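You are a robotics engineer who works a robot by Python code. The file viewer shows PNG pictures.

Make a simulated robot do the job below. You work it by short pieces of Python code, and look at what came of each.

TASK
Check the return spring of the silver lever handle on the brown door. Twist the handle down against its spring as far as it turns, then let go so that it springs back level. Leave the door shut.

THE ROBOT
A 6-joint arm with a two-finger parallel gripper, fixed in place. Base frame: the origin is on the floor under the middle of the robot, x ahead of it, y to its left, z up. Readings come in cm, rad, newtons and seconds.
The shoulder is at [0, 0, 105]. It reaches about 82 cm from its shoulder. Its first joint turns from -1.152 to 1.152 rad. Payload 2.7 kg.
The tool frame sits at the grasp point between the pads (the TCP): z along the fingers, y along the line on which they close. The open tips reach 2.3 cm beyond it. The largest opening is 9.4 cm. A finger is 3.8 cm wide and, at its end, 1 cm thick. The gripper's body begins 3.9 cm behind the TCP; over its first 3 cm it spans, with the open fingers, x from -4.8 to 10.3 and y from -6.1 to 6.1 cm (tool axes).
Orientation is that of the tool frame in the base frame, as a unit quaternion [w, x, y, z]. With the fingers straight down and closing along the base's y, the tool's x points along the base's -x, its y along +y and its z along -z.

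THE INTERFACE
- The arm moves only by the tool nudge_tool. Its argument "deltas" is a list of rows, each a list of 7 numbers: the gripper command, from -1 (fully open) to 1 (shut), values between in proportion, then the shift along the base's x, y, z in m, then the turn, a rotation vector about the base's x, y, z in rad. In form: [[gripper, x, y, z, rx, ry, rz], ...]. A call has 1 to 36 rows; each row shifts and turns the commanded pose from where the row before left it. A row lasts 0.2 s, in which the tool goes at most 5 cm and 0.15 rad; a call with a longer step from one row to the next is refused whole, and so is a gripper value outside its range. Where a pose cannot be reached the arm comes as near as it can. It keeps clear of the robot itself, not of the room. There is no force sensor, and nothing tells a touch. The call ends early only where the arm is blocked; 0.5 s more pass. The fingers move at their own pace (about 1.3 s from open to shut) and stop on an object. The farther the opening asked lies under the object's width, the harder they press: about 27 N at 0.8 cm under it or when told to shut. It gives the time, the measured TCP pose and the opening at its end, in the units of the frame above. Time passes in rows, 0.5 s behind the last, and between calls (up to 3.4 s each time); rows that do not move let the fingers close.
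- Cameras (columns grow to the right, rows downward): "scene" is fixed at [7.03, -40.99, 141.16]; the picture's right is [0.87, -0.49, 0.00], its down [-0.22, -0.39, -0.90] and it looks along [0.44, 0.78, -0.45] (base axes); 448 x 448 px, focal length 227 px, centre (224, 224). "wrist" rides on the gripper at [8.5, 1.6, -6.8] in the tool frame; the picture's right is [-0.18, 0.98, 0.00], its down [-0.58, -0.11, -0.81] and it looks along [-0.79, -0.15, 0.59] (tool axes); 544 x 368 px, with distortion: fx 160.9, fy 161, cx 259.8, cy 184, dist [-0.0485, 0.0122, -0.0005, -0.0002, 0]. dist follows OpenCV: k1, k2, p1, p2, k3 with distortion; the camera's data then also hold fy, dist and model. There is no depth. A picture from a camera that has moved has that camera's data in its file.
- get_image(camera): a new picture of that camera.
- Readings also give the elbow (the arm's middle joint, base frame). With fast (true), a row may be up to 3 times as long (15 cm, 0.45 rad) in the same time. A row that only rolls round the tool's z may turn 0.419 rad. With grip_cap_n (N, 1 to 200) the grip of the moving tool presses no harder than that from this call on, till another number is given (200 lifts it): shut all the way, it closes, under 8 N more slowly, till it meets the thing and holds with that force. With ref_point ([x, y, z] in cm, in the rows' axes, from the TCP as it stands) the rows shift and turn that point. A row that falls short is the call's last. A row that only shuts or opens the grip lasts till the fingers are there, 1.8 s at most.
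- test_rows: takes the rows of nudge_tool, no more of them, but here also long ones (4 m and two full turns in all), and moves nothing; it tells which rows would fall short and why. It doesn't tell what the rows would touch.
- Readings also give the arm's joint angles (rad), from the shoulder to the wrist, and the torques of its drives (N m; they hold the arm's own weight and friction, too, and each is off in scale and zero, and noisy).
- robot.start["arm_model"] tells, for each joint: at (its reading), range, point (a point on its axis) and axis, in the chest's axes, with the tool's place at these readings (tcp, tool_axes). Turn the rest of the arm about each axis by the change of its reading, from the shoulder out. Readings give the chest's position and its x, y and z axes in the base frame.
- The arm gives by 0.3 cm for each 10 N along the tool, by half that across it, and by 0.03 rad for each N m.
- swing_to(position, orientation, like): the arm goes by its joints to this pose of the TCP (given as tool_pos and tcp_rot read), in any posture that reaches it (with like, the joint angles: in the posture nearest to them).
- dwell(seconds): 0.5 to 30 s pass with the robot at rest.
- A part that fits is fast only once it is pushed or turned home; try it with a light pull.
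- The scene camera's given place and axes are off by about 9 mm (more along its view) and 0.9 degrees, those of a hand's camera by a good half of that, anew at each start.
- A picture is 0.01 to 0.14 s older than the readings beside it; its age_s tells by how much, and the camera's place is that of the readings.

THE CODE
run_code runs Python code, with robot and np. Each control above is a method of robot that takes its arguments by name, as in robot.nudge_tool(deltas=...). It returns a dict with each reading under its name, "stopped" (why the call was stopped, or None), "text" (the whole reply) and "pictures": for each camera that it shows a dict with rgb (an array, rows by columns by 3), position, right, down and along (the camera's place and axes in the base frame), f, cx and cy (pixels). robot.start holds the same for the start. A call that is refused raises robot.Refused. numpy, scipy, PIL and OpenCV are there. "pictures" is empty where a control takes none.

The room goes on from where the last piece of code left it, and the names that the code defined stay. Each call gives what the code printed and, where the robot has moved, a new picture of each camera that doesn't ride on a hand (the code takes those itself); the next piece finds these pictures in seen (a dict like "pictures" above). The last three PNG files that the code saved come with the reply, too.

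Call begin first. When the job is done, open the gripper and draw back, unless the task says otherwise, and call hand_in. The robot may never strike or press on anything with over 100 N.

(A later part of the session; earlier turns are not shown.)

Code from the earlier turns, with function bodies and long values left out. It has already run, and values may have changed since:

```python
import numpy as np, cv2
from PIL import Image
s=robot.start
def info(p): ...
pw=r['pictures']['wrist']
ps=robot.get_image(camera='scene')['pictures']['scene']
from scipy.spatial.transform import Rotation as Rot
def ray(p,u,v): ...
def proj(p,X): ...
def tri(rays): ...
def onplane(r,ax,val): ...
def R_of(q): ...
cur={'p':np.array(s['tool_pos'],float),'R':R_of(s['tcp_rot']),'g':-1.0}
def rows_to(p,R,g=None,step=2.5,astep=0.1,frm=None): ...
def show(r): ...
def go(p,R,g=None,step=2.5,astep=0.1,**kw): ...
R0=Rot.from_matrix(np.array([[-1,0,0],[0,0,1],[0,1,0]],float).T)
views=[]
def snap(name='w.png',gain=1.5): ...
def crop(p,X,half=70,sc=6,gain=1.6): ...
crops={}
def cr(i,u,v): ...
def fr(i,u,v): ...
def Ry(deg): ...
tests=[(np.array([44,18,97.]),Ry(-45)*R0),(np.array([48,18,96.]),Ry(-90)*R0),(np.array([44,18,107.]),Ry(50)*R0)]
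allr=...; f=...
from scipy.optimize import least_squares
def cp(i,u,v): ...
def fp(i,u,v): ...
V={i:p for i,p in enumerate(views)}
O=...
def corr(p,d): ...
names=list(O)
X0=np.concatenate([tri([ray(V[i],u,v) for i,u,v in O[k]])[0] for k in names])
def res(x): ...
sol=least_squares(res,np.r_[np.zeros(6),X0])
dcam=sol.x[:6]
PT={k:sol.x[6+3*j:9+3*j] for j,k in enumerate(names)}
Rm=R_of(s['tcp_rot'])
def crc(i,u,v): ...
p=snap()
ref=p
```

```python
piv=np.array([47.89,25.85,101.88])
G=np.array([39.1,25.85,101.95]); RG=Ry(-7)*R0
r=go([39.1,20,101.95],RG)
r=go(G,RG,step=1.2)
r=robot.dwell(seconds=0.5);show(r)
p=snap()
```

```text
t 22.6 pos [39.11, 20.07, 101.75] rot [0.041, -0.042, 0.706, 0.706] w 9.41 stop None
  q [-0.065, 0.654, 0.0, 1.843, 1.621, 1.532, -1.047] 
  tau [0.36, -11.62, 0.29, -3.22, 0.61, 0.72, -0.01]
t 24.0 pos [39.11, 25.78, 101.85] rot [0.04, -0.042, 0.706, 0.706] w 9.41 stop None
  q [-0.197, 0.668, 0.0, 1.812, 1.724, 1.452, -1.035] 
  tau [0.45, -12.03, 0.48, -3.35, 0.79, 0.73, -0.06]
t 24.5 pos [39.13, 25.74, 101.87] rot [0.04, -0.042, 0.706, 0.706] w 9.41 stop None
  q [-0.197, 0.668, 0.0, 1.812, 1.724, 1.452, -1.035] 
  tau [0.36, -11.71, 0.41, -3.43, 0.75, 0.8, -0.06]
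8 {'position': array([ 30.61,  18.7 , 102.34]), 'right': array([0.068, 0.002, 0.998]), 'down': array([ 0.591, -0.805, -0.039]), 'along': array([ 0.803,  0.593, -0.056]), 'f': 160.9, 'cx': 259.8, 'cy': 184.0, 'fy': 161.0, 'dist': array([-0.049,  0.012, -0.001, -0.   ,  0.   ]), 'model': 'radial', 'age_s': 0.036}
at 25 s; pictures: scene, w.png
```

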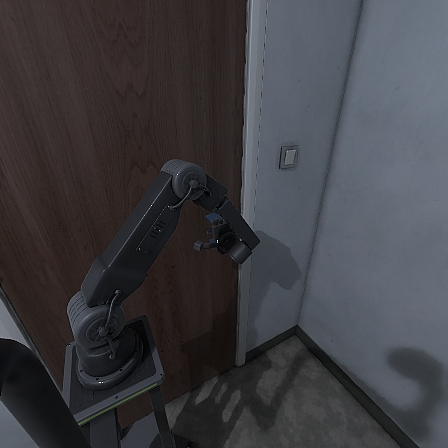

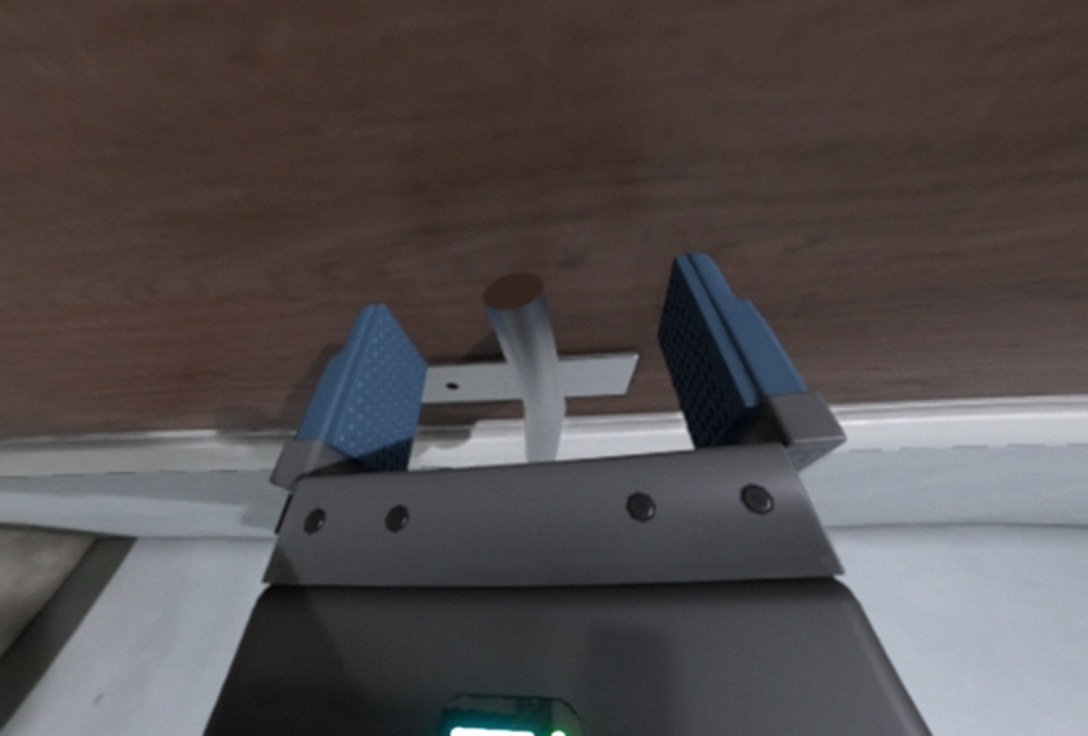

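```python
base=r
r=robot.nudge_tool(deltas=[[-0.0,0,0,0,0,0,0]]);show(r)
r=robot.nudge_tool(deltas=[[1,0,0,0,0,0,0]]);cur['g']=1.0;show(r)
r=robot.dwell(seconds=0.5);show(r)
grip0=r
p=snap()
```

```text
t 25.9 pos [39.12, 25.74, 101.87] rot [0.04, -0.042, 0.706, 0.706] w 4.74 stop None
  q [-0.197, 0.668, 0.0, 1.812, 1.724, 1.452, -1.035] 
  tau [0.28, -11.57, 0.31, -3.48, 0.75, 0.8, -0.08]
t 27.1 pos [39.17, 25.82, 101.89] rot [0.048, -0.051, 0.706, 0.705] w 1.61 stop None
  q [-0.197, 0.665, 0.0, 1.812, 1.723, 1.45, -1.054] 
  tau [0.42, -9.91, 0.45, -2.51, 0.64, 0.42, 0.54]
t 27.6 pos [39.17, 25.82, 101.89] rot [0.048, -0.051, 0.706, 0.705] w 1.6 stop None
  q [-0.197, 0.665, 0.0, 1.812, 1.723, 1.45, -1.054] 
  tau [0.46, -9.95, 0.38, -2.46, 0.65, 0.39, 0.56]
9 {'position': array([ 30.63,  18.68, 102.32]), 'right': array([0.047, 0.003, 0.999]), 'down': array([ 0.593, -0.805, -0.026]), 'along': array([ 0.804,  0.594, -0.039]), 'f': 160.9, 'cx': 259.8, 'cy': 184.0, 'fy': 161.0, 'dist': array([-0.049,  0.012, -0.001, -0.   ,  0.   ]), 'model': 'radial', 'age_s': 0.034}
at 28 s; pictures: scene, w.png
```

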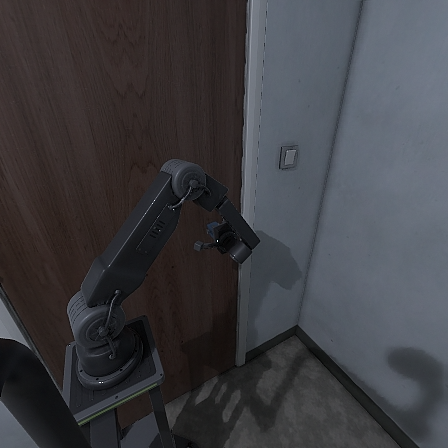

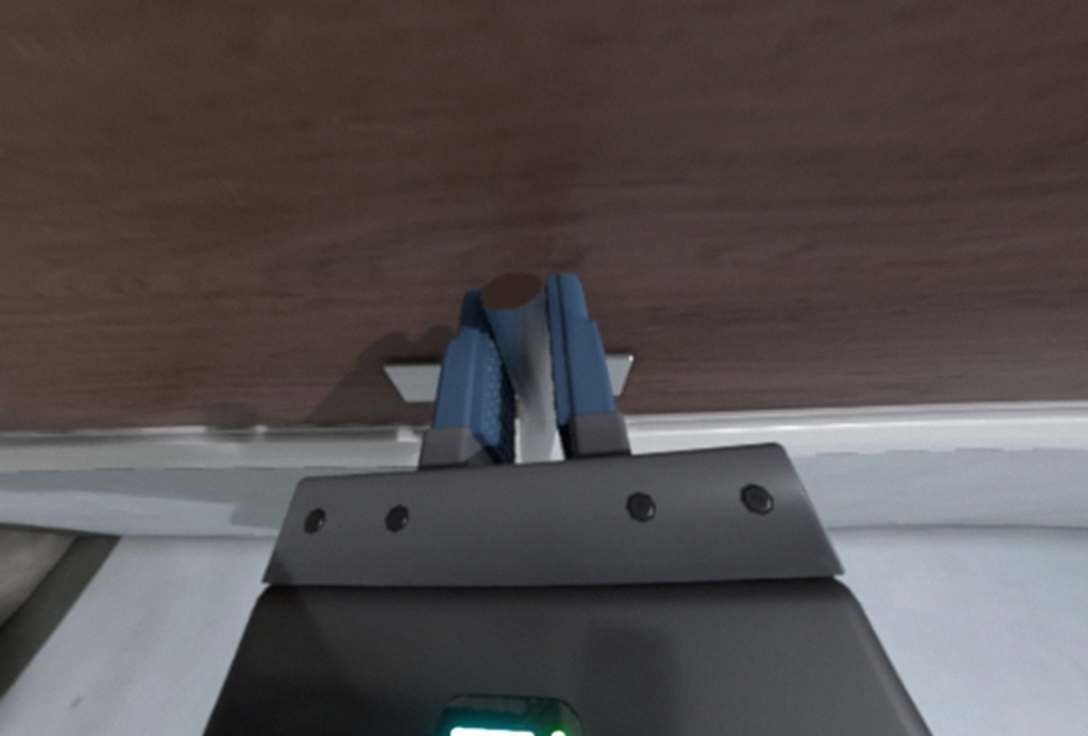

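```python
am=s['arm_model'];chest=np.array(s['chest position'])
def fk(q):
    pts=np.array(am['point'],float);ax=np.array(am['axis'],float);tcp=np.array(am['tcp'],float)
    for j in range(7):
        if np.linalg.norm(ax[j])<.5: continue
        R=Rot.from_rotvec(ax[j]/np.linalg.norm(ax[j])*(q[j]-am['at'][j]))
        for k in range(j+1,7):
            pts[k]=pts[j]+R.apply(pts[k]-pts[j]);ax[k]=R.apply(ax[k])
        tcp=pts[j]+R.apply(tcp-pts[j])
    return pts,ax,tcp
def wrench(r,tau0=None):
    pts,ax,tcp=fk(r['joint angles']);idx=[0,1,3,4,5,6]
    J=np.array([np.r_[np.cross(ax[j],(tcp-pts[j])/100),ax[j]] for j in idx])
    tau0=np.array([0.4,-11.7,0.4,-3.3,0.72,0.76,-0.05]) if tau0 is None else tau0
    return np.linalg.solve(J,(np.array(r['joint torques'])-tau0)[idx])
RG2=Ry(-8.5)*R0
def ang(r):
    d=np.array(r['tool_pos'])-piv;d0=G-piv
    return np.degrees(np.arctan2(-d[2],-d[0])-np.arctan2(-d0[2],-d0[0]))
def roll(r):
    return -np.degrees((R_of(r['tcp_rot'])*RG2.inv()).as_rotvec()[1])
log=[]
def twist(a):
    P=piv+Ry(-a).apply(G-piv);R=Ry(-a)*RG2
    rows=rows_to(P,R,step=0.35,astep=0.04)
    r=robot.nudge_tool(deltas=rows);cur['p']=P;cur['R']=R
    w=wrench(r);d=np.array(r['tool_pos'])-piv
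    M=w[4]+np.cross(d/100,w[:3])[1]
    print(f"cmd {a:.1f} pos-ang {ang(r):.1f} roll {roll(r):.1f} err {np.array(r['tool_pos'])-P} w {r['grip_width']} F {np.round(w[:3],1)} My {w[4]:.2f} Mpiv {M:.2f} stop {r['stopped']}")
    log.append((a,r));return r,w
for a in [0,3,6,10,15,20]:
    r,w=twist(a)
    if r['stopped'] or np.linalg.norm(w[:3])>40: break
show(r)
p=snap()
```

```text
cmd 0.0 pos-ang 0.7 roll 0.0 err [ 0.08 -0.03 -0.1 ] w 1.6 F [ 1.   0.7 -2.8] My 0.01 Mpiv -0.23 stop None
cmd 3.0 pos-ang 2.8 roll 3.3 err [0.132 0.11  0.03 ] w 1.6 F [ 1.1  0.4 -4.3] My 0.10 Mpiv -0.28 stop None
cmd 6.0 pos-ang 6.4 roll 6.5 err [-0.031 -0.14  -0.071] w 1.6 F [ 1.9  0.5 -5.9] My 0.16 Mpiv -0.37 stop None
cmd 10.0 pos-ang 10.0 roll 10.0 err [ 0.059 -0.07   0.017] w 1.6 F [ 1.7  0.2 -5.4] My 0.08 Mpiv -0.41 stop None
cmd 15.0 pos-ang 14.7 roll 15.2 err [ 0.129 -0.14   0.087] w 1.6 F [ 0.2 -0.  -4.9] My 0.11 Mpiv -0.30 stop None
cmd 20.0 pos-ang 19.9 roll 20.2 err [ 0.144 -0.07   0.071] w 1.6 F [-1.5 -0.1 -5. ] My 0.02 Mpiv -0.35 stop None
t 32.1 pos [39.75, 25.78, 99.01] rot [0.174, -0.176, 0.685, 0.685] w 1.6 stop None
  q [-0.194, 0.756, 0.0, 1.777, 1.728, 1.463, -1.471] 
  tau [-0.12, -9.43, 0.37, -1.92, 0.05, 0.53, -0.03]
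10 {'position': array([31.67, 18.7 , 96.15]), 'right': array([-0.311, -0.001,  0.95 ]), 'down': array([ 0.566, -0.804,  0.185]), 'along': array([0.764, 0.595, 0.251]), 'f': 160.9, 'cx': 259.8, 'cy': 184.0, 'fy': 161.0, 'dist': array([-0.049,  0.012, -0.001, -0.   ,  0.   ]), 'model': 'radial', 'age_s': 0.029}
at 32 s; pictures: scene, w.png
```

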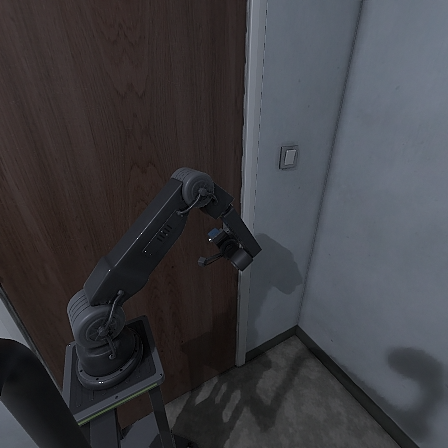

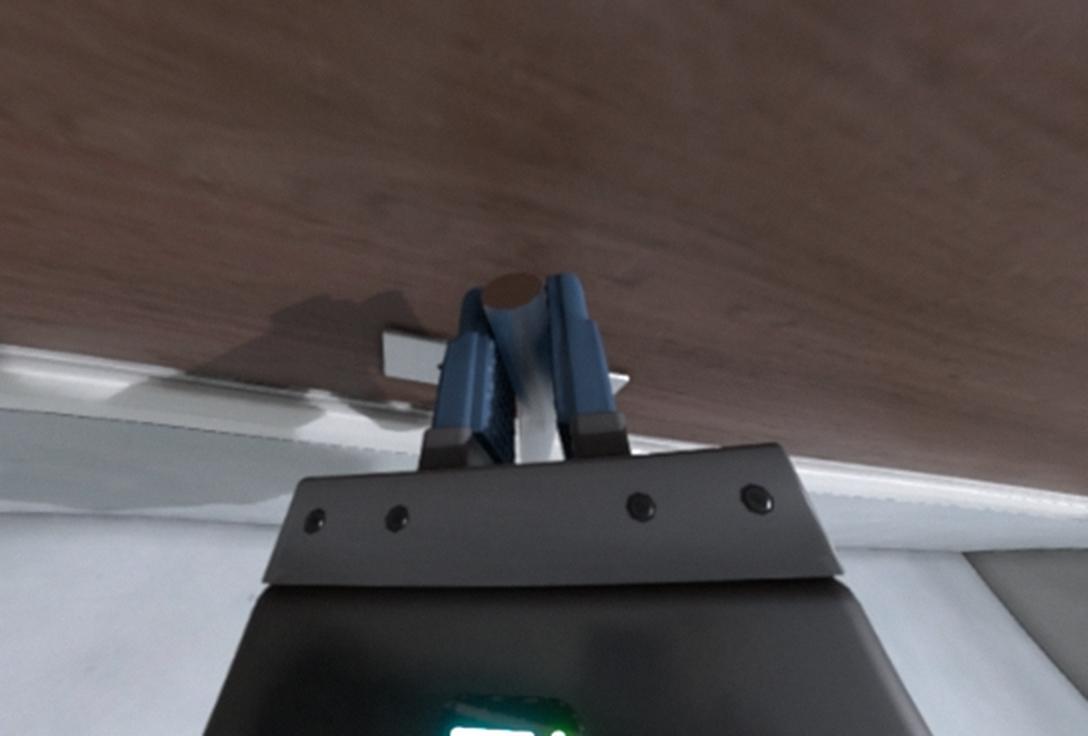

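```python
for a in range(22,62,2):
    r,w=twist(a)
    if r['stopped'] or np.linalg.norm(w[:3])>15 or a-ang(r)>2 or abs(w[4])>0.8: break
show(r)
p=snap()
```

```text
cmd 22.0 pos-ang 22.5 roll 22.1 err [ 0.086 -0.11  -0.042] w 1.6 F [-1.5 -0.1 -4.4] My -0.01 Mpiv -0.31 stop None
cmd 24.0 pos-ang 24.2 roll 24.4 err [ 0.089 -0.06   0.011] w 1.6 F [-0.2 -0.  -6.2] My 0.05 Mpiv -0.43 stop None
cmd 26.0 pos-ang 25.9 roll 26.3 err [ 0.151 -0.1    0.09 ] w 1.6 F [-0.9 -0.3 -5.9] My 0.06 Mpiv -0.36 stop None
cmd 28.0 pos-ang 28.3 roll 28.4 err [ 0.054 -0.03  -0.015] w 1.6 F [-1.7  0.2 -6. ] My 0.05 Mpiv -0.34 stop None
cmd 30.0 pos-ang 30.1 roll 30.2 err [ 0.147 -0.13   0.064] w 1.6 F [-2.3 -0.3 -5.3] My 0.03 Mpiv -0.27 stop None
cmd 32.0 pos-ang 31.5 roll 32.2 err [ 0.111 -0.07   0.149] w 1.6 F [-1.8 -0.1 -6.1] My 0.02 Mpiv -0.34 stop None
cmd 34.0 pos-ang 34.2 roll 34.4 err [ 0.176 -0.16   0.077] w 1.6 F [-2.   0.2 -4.4] My 0.14 Mpiv -0.08 stop None
cmd 36.0 pos-ang 35.3 roll 36.3 err [ 0.092 -0.16   0.19 ] w 1.6 F [-3.5 -0.7 -5.3] My -0.04 Mpiv -0.25 stop None
cmd 38.0 pos-ang 37.6 roll 38.3 err [ 0.1   -0.01   0.157] w 1.6 F [-2.9  0.6 -4.8] My -0.02 Mpiv -0.20 stop None
cmd 40.0 pos-ang 38.8 roll 39.7 err [-0.031 -0.17   0.206] w 1.6 F [-1.9 -0.6 -8. ] My -0.26 Mpiv -0.70 stop None
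cmd 42.0 pos-ang 38.9 roll 40.1 err [-0.231 -0.15   0.43 ] w 1.6 F [  1.2   0.5 -12.2] My -1.20 Mpiv -2.09 stop None
t 38.5 pos [41.08, 25.7, 96.48] rot [0.29, -0.292, 0.639, 0.65] w 1.6 stop None
  q [-0.187, 0.853, 0.0, 1.695, 1.724, 1.48, -1.834] 
  tau [1.24, -7.37, 0.27, -2.38, -0.09, -1.92, -1.25]
11 {'position': array([34.49, 18.86, 90.95]), 'right': array([-0.616, -0.013,  0.788]), 'down': array([ 0.473, -0.806,  0.356]), 'along': array([0.63 , 0.592, 0.502]), 'f': 160.9, 'cx': 259.8, 'cy': 184.0, 'fy': 161.0, 'dist': array([-0.049,  0.012, -0.001, -0.   ,  0.   ]), 'model': 'radial', 'age_s': 0.053}
at 38 s; pictures: scene, w.png
```

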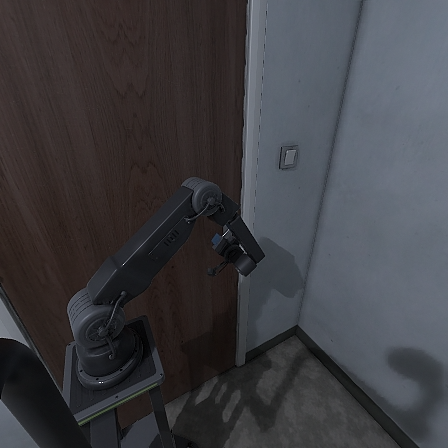

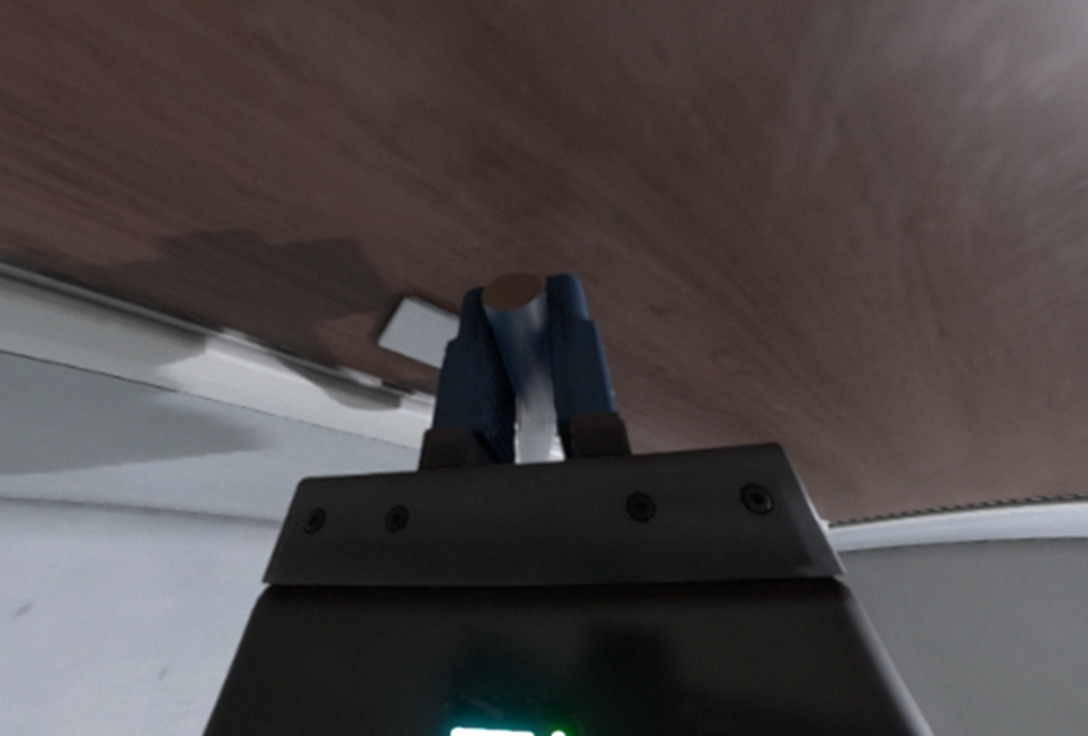

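```python
def twist2(a,b):
    P=piv+Ry(-a).apply(G-piv);R=Ry(-b)*RG2
    rows=rows_to(P,R,step=0.2,astep=0.03)
    r=robot.nudge_tool(deltas=rows);cur['p']=P;cur['R']=R
    w=wrench(r);d=np.array(r['tool_pos'])-piv
    M=w[4]+np.cross(d/100,w[:3])[1]
    print(f"cmd {a:.1f} pos-ang {ang(r):.1f} roll {roll(r):.1f} err {np.array(r['tool_pos'])-P} w {r['grip_width']} F {np.round(w[:3],1)} My {w[4]:.2f} Mpiv {M:.2f} stop {r['stopped']}")
    return r,w
r,w=twist2(44,41)
r=robot.dwell(seconds=1.0);show(r)
p=snap()
pc=corr(p,dcam)
im=np.clip(p['rgb']*1.6,0,255).astype(np.uint8);im=cv2.resize(im,None,fx=4,fy=4,interpolation=cv2.INTER_CUBIC)
for k in ['bl','br','tl','tr']:
    u=proj(pc,PT[k])[0]*4+1.5;cv2.circle(im,(int(u[0]),int(u[1])),4,(255,0,0),1)
Image.fromarray(im[450:1000,650:1400]).save('c0.png')
```

```text
cmd 44.0 pos-ang 38.9 roll 40.2 err [-0.438 -0.15   0.656] w 1.6 F [ 12.9   1.7 -23.4] My -0.71 Mpiv -3.00 stop None
t 40.1 pos [41.08, 25.7, 96.48] rot [0.29, -0.293, 0.638, 0.651] w 1.6 stop None
  q [-0.187, 0.857, 0.0, 1.691, 1.724, 1.485, -1.833] 
  tau [3.08, -3.5, 0.39, -2.89, 0.35, -3.59, -0.78]
12 {'position': array([34.51, 18.68, 90.86]), 'right': array([-0.615, -0.019,  0.788]), 'down': array([ 0.476, -0.806,  0.351]), 'along': array([0.629, 0.591, 0.505]), 'f': 160.9, 'cx': 259.8, 'cy': 184.0, 'fy': 161.0, 'dist': array([-0.049,  0.012, -0.001, -0.   ,  0.   ]), 'model': 'radial', 'age_s': 0.046}
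at 40 s; pictures: scene, w.png, c0.png
```

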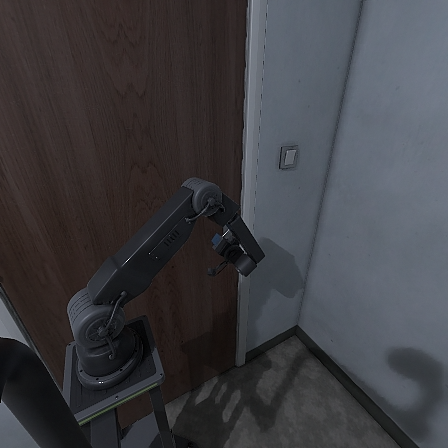

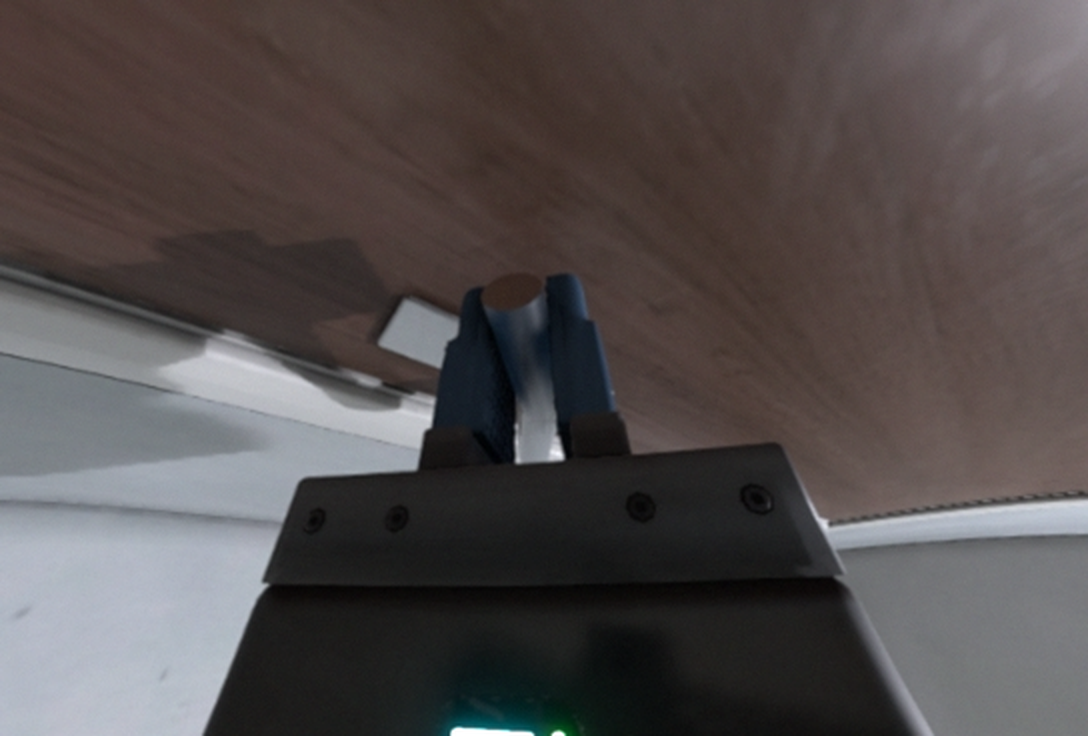

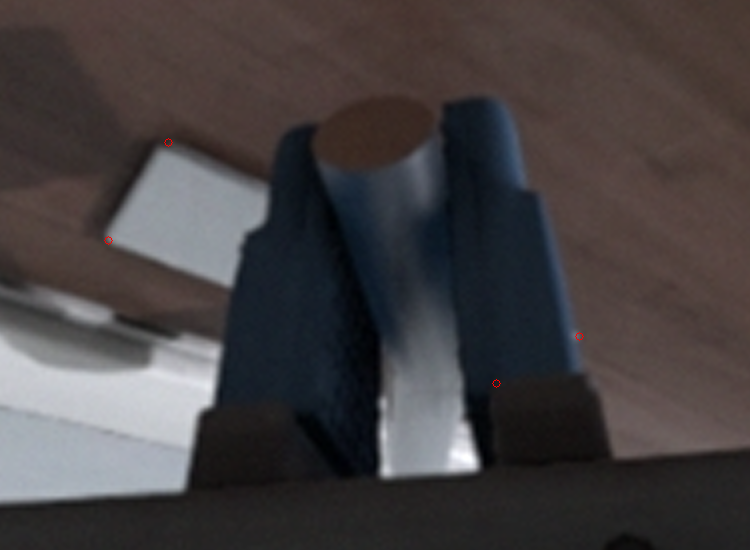

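```python
r,w=twist2(41.5,40)
cur['g']=1-2*2.6/9.41
r=robot.nudge_tool(deltas=[[cur['g'],0,0,0,0,0,0]]);show(r)
r,w=twist2(42.8,40)
show(r)
p=snap()
xt=cur['R'].apply([1,0,0]);print(xt)
print(robot.test_rows(deltas=rows_to(cur['p']+8*xt,cur['R'],step=2))['text'])
```

```text
cmd 41.5 pos-ang 38.9 roll 40.0 err [-0.18  -0.16   0.372] w 1.6 F [  0.2  -1.  -10.2] My -0.31 Mpiv -1.01 stop None
t 41.4 pos [41.24, 25.66, 96.07] rot [0.29, -0.291, 0.643, 0.646] w 2.66 stop None
  q [-0.185, 0.86, 0.0, 1.695, 1.726, 1.473, -1.84] 
  tau [0.89, -11.7, 0.31, -2.5, 0.56, 0.25, -0.19]
cmd 42.8 pos-ang 42.3 roll 40.0 err [-0.093 -0.12   0.011] w 2.66 F [ 0.2 -0.4 -1.4] My -0.12 Mpiv -0.23 stop None
t 41.9 pos [41.3, 25.73, 95.97] rot [0.29, -0.291, 0.644, 0.646] w 2.66 stop None
  q [-0.185, 0.866, 0.0, 1.689, 1.726, 1.471, -1.84] 
  tau [0.79, -11.14, 0.28, -3.14, 0.6, 0.27, -0.17]
13 {'position': array([34.59, 18.67, 90.43]), 'right': array([-0.616, -0.003,  0.788]), 'down': array([ 0.468, -0.806,  0.362]), 'along': array([0.634, 0.592, 0.498]), 'f': 160.9, 'cx': 259.8, 'cy': 184.0, 'fy': 161.0, 'dist': array([-0.049,  0.012, -0.001, -0.   ,  0.   ]), 'model': 'radial', 'age_s': 0.055}
[-0.663  0.    -0.749]
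every row is in reach
at 42 s; pictures: scene, w.png
```

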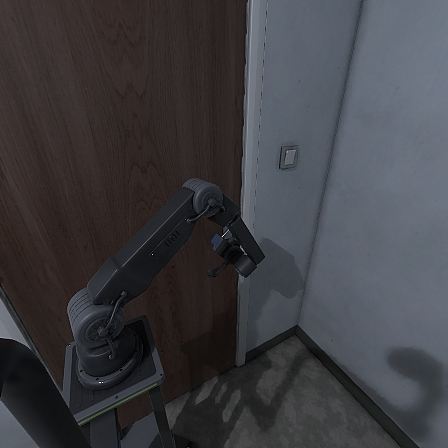

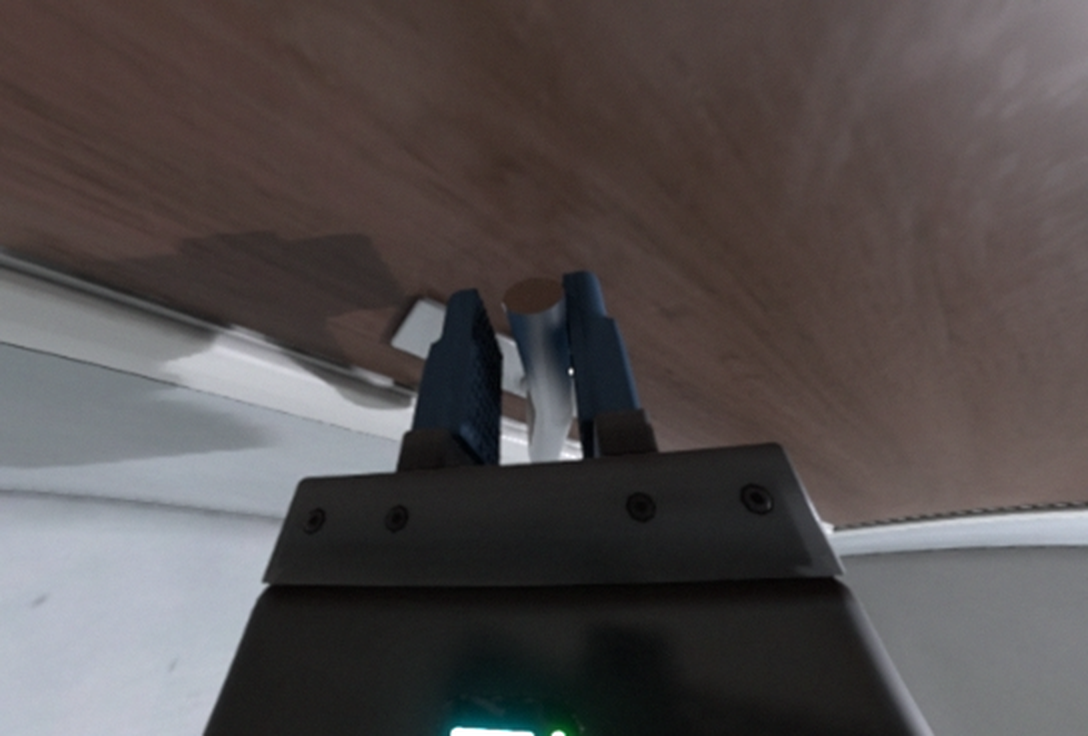

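```python
def overlay(p,box,name,keys=('bl','br','tl','tr','key'),extra=(),sc=6):
    pc=corr(p,dcam)
    im=np.clip(p['rgb']*1.8,0,255).astype(np.uint8);im=cv2.resize(im,None,fx=sc,fy=sc,interpolation=cv2.INTER_CUBIC)
    for X in [PT[k] for k in keys]+list(extra):
        u=(proj(pc,X)[0]+.5)*sc-.5;cv2.circle(im,(int(u[0]),int(u[1])),4,(255,0,0),1)
    for k in keys:
        u=(proj(pc,PT[k]+[0,-1,0])[0]+.5)*sc-.5;cv2.circle(im,(int(u[0]),int(u[1])),2,(0,255,0),1)
    Image.fromarray(im[box[1]*sc:box[3]*sc,box[0]*sc:box[2]*sc]).save(name)
tip40=piv+Ry(-39.5).apply(PT['tip']-piv)
overlay(views[13],(170,120,330,240),'c0.png',extra=[tip40])
overlay(views[12],(170,120,330,240),'c1.png',extra=[tip40])
overlay(views[8],(170,120,330,240),'c2.png',extra=[PT['tip']])
```

```text
at 42 s; pictures: c0.png, c1.png, c2.png
```

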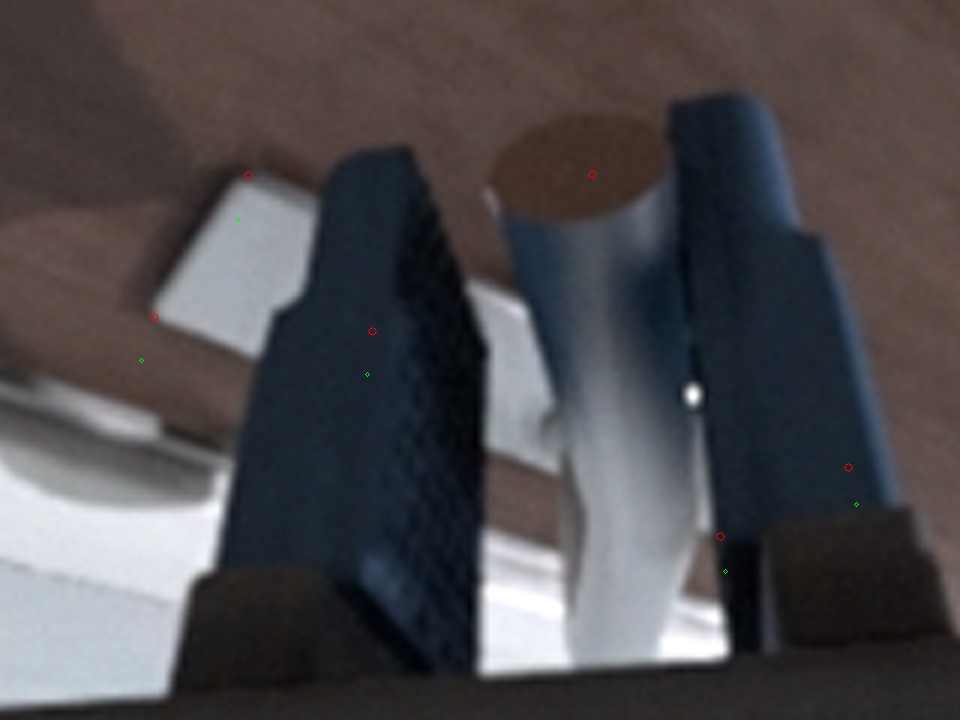

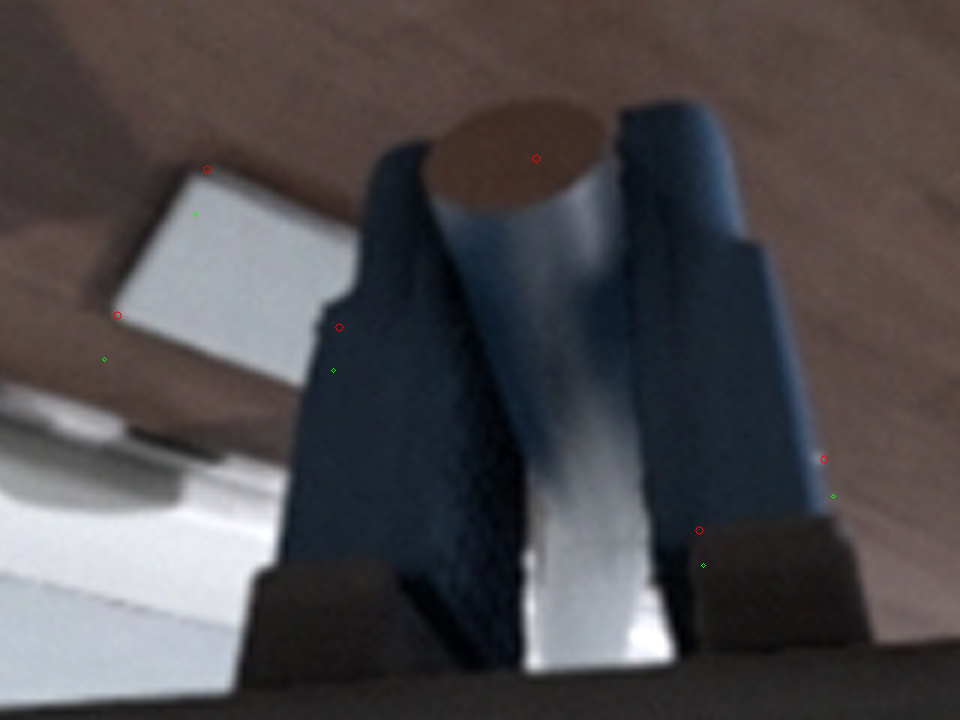

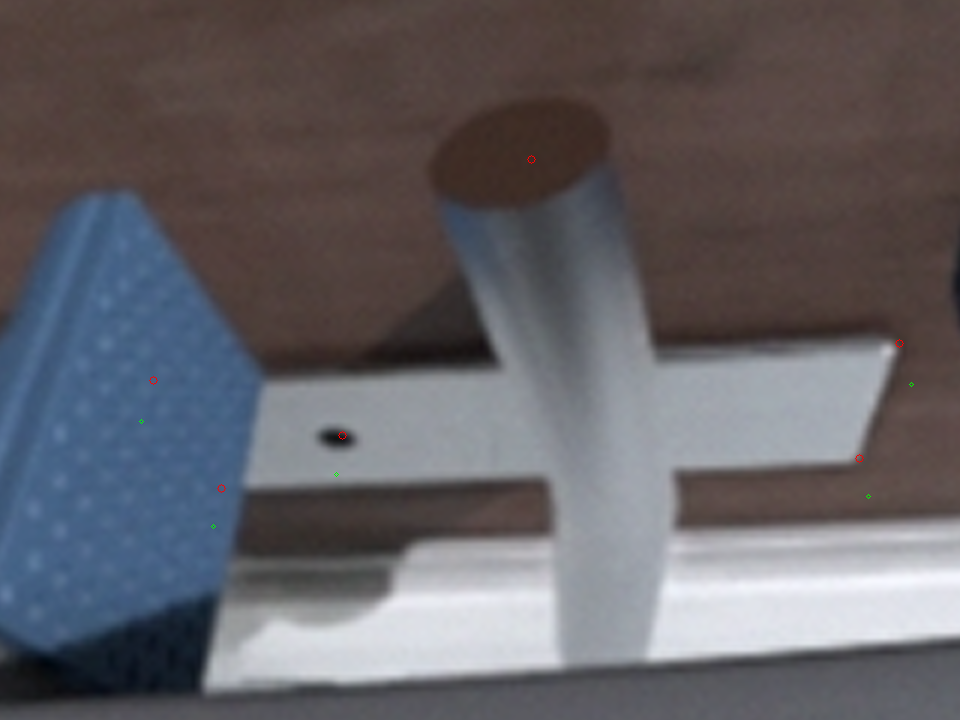

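```python
r=go(cur['p']+8*xt,cur['R'],step=2.0)
p=snap()
overlay(p,(200,100,440,260),'c0.png',extra=[PT['tip']],sc=4)
```

```text
t 43.3 pos [36.13, 25.88, 89.69] rot [0.292, -0.291, 0.644, 0.645] w 2.56 stop None
  q [-0.209, 0.979, 0.0, 1.817, 1.768, 1.503, -2.082] 
  tau [0.28, -12.31, 0.28, -2.18, 0.45, 0.92, -0.05]
14 {'position': array([29.46, 18.86, 84.24]), 'right': array([-0.616, -0.001,  0.788]), 'down': array([ 0.466, -0.807,  0.363]), 'along': array([0.635, 0.591, 0.498]), 'f': 160.9, 'cx': 259.8, 'cy': 184.0, 'fy': 161.0, 'dist': array([-0.049,  0.012, -0.001, -0.   ,  0.   ]), 'model': 'radial', 'age_s': 0.049}
at 43 s; pictures: scene, w.png, c0.png
```

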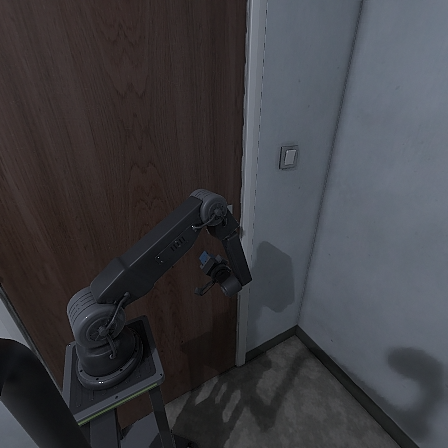

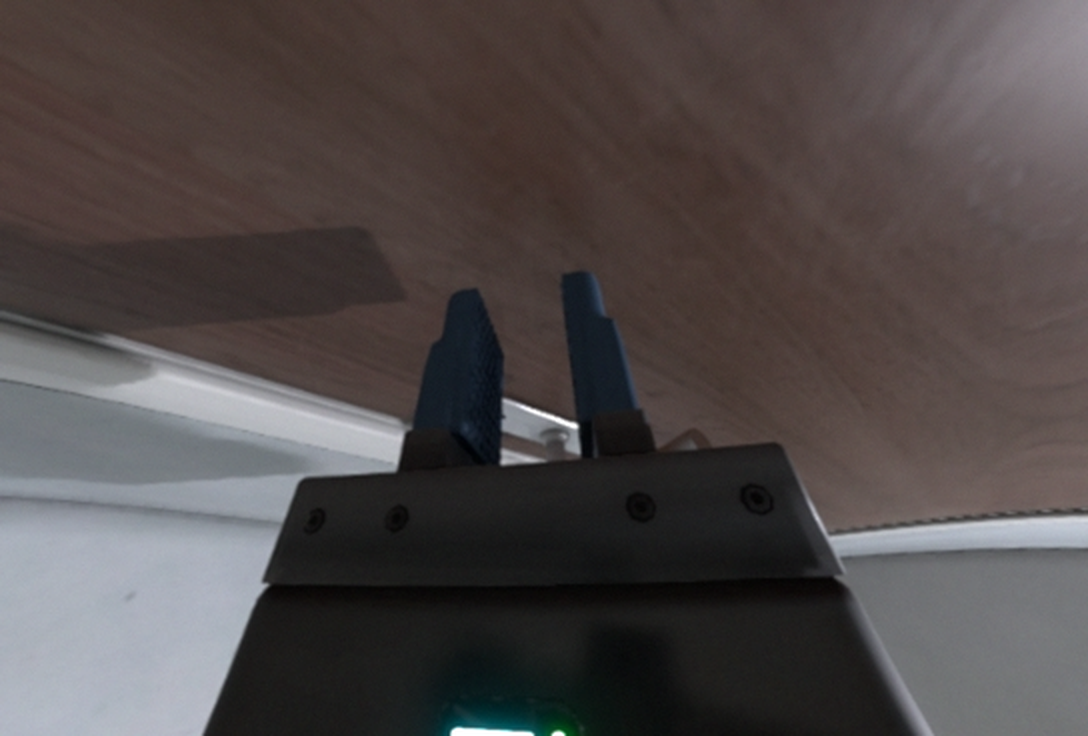

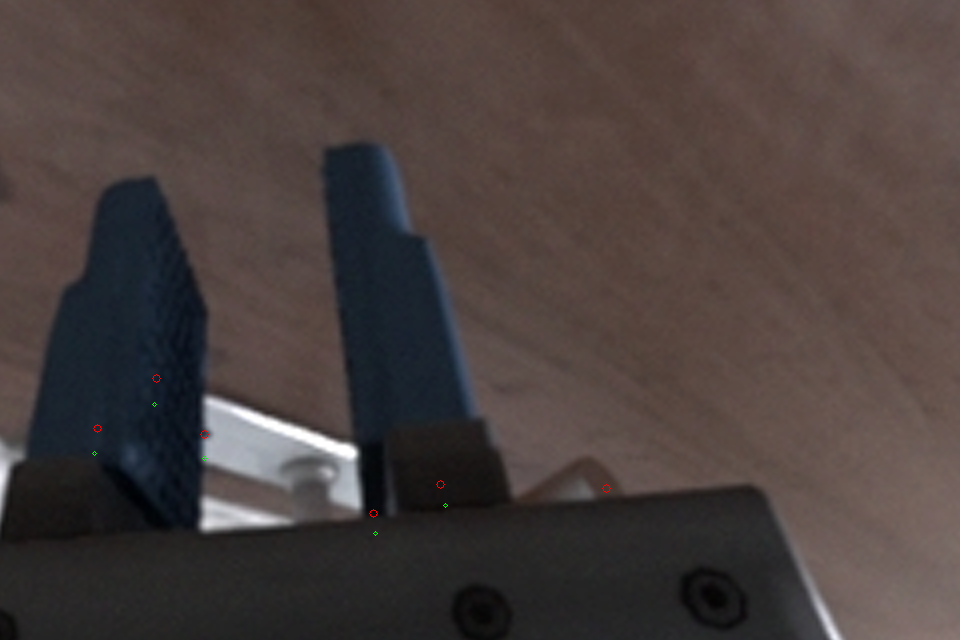

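```python
r=go(cur['p']+[0,-9,0],cur['R'])
r=go([40,16,102],R0,g=-1)
r=go([40,18,102],R0)
r=robot.dwell(seconds=1.0)
p=snap()
overlay(p,(190,50,350,190),'c0.png',extra=[PT['tip']])
overlay(ref,(190,50,350,190),'c1.png',extra=[PT['tip']])
```

```text
t 44.5 pos [36.18, 16.84, 89.78] rot [0.292, -0.291, 0.644, 0.645] w 2.56 stop None
  q [0.01, 0.969, 0.0, 1.852, 1.56, 1.576, -2.1] 
  tau [-0.12, -11.2, 0.43, -1.81, 0.4, 0.98, -0.02]
t 46.8 pos [39.96, 15.87, 102.03] rot [-0.003, 0.002, 0.707, 0.708] w 9.36 stop None
  q [0.03, 0.665, 0.0, 1.815, 1.548, 1.592, -0.904] 
  tau [-0.03, -11.51, 0.34, -3.05, 0.58, 0.68, -0.05]
t 47.4 pos [39.98, 17.98, 102.05] rot [-0.002, 0.001, 0.706, 0.708] w 9.36 stop None
  q [-0.017, 0.663, 0.0, 1.817, 1.585, 1.564, -0.906] 
  tau [0.64, -11.24, 0.38, -3.35, 0.68, 0.79, -0.07]
15 {'position': array([ 31.7,  10.9, 103.5]), 'right': array([ 0.186, -0.002,  0.983]), 'down': array([ 0.582, -0.805, -0.112]), 'along': array([ 0.792,  0.593, -0.149]), 'f': 160.9, 'cx': 259.8, 'cy': 184.0, 'fy': 161.0, 'dist': array([-0.049,  0.012, -0.001, -0.   ,  0.   ]), 'model': 'radial', 'age_s': 0.045}
at 48 s; pictures: scene, w.png, c0.png, c1.png
```

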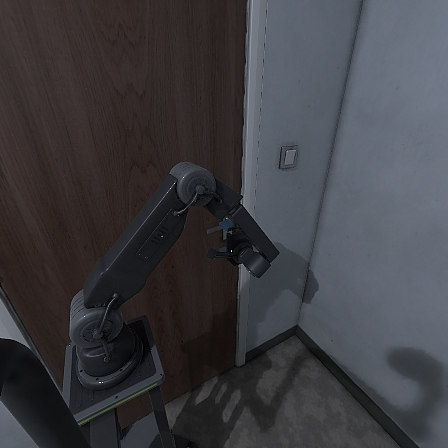

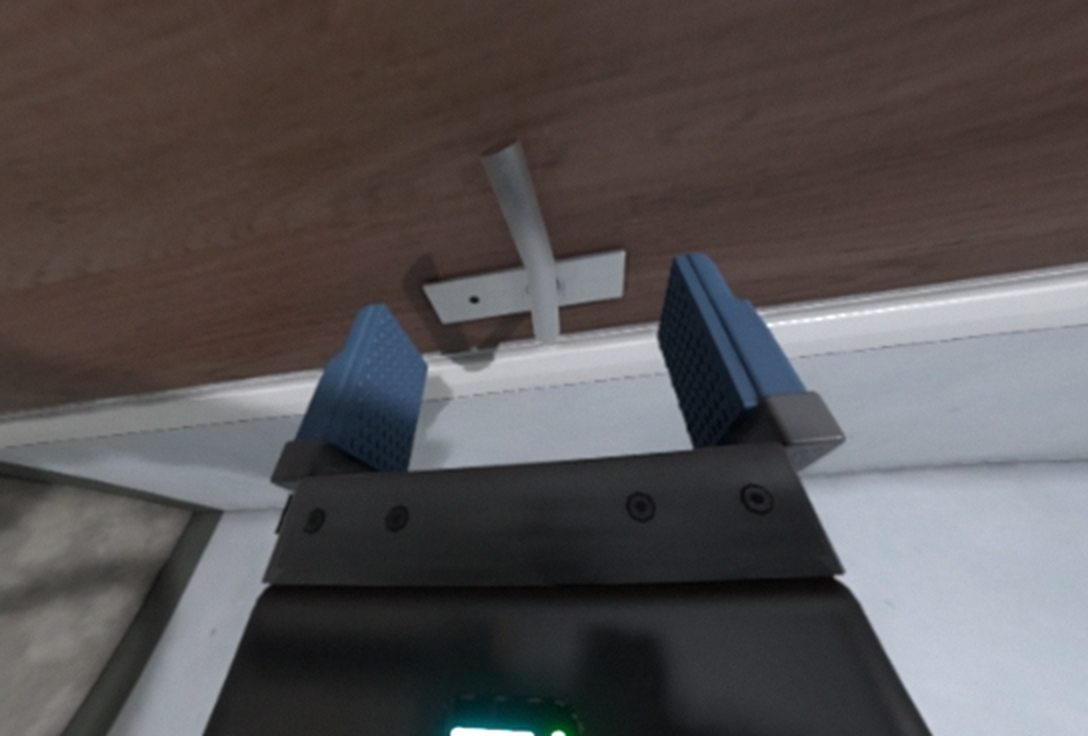

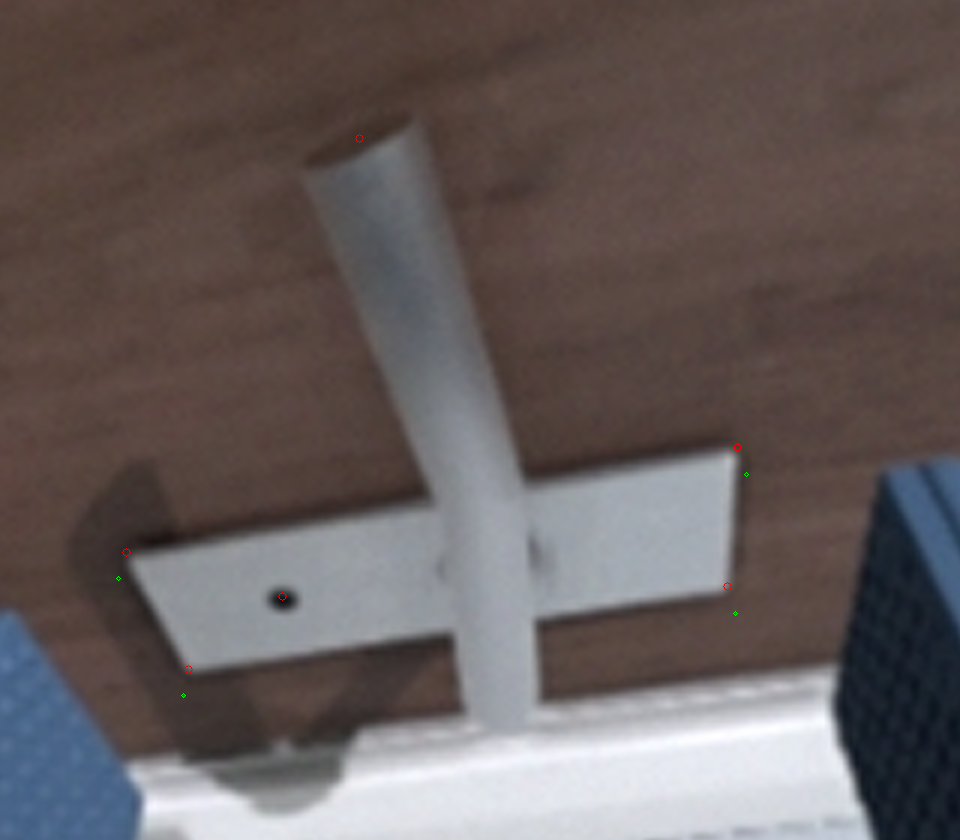

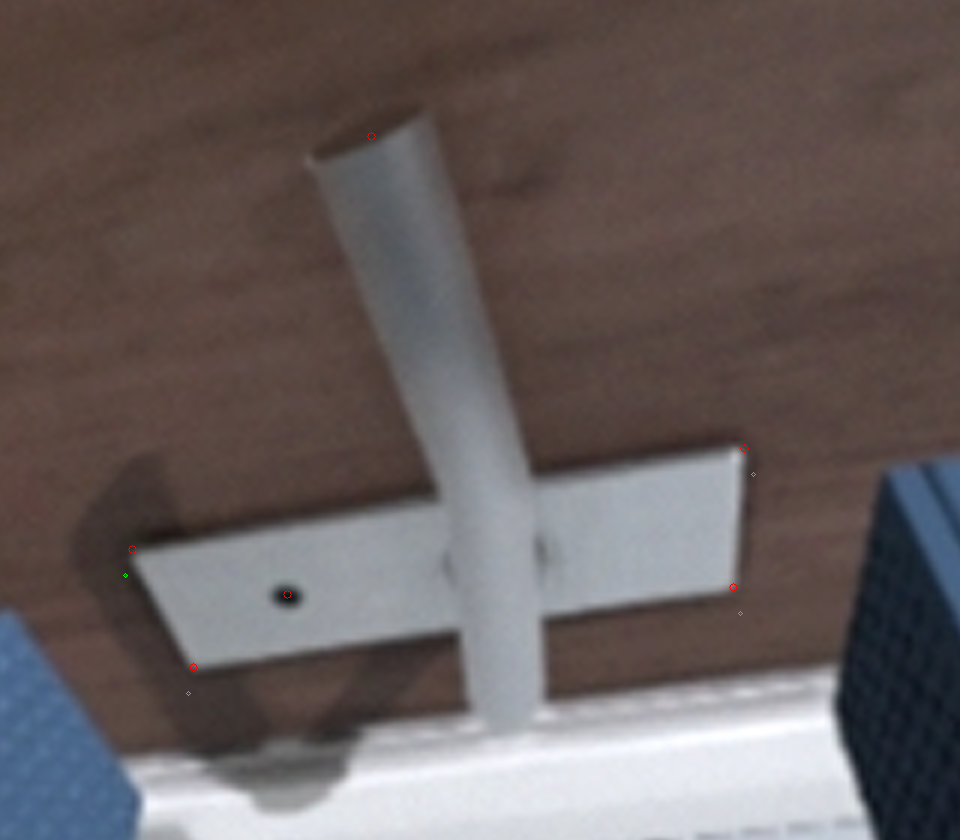

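```python
r=go([38,8,104],R0)
Rs=R_of(s['tcp_rot'])
rows=rows_to([34,6,122],Rs);print(robot.test_rows(deltas=rows)['text'])
r=go([34,6,122],Rs)
r=robot.dwell(seconds=1.0)
pe=robot.get_image(camera='scene')['pictures']['scene']
a=Image.fromarray(ps['rgb']).crop((190,180,270,260)).resize((480,480),Image.LANCZOS)
b=Image.fromarray(pe['rgb']).crop((190,180,270,260)).resize((480,480),Image.LANCZOS)
Image.fromarray(np.clip(np.hstack([a,b])*1.6,0,255).astype(np.uint8)).save('cmp.png')
```

```text
t 49.7 pos [37.95, 7.94, 103.94] rot [-0.001, 0.001, 0.706, 0.708] w 9.36 stop None
  q [0.22, 0.597, 0.0, 1.857, 1.401, 1.712, -0.892] 
  tau [-0.02, -10.97, 0.32, -2.99, 0.64, 0.79, -0.11]
every row is in reach
t 53.4 pos [33.9, 5.95, 121.86] rot [0.001, 0.003, 1.0, 0.002] w 9.36 stop None
  q [-0.316, -0.024, 0.0, 1.618, 0.002, 1.545, 0.321] 
  tau [-0.04, -6.98, 0.38, -5.21, -0.6, -0.06, -0.08]
at 54 s; pictures: scene, cmp.png
```

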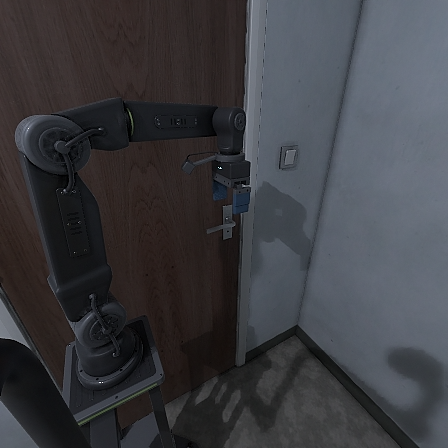

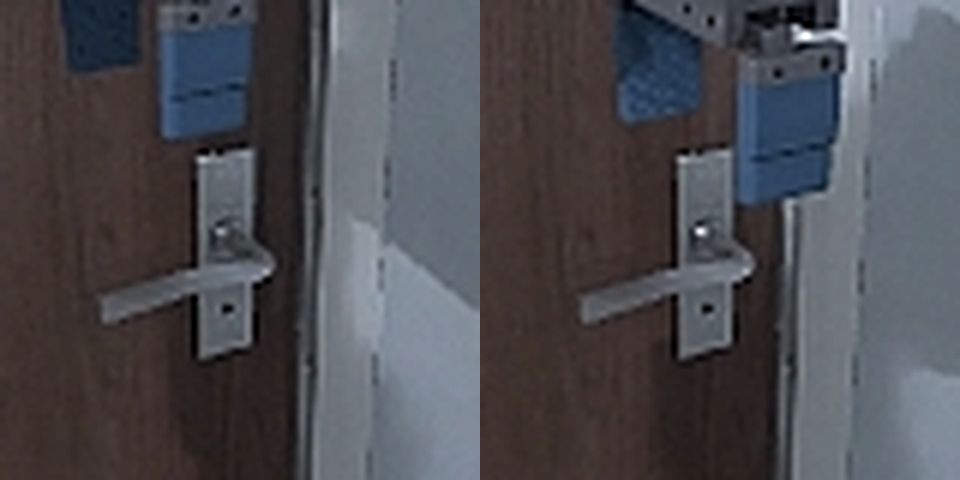

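Request:
hand_in()

```text
Handed in.
```

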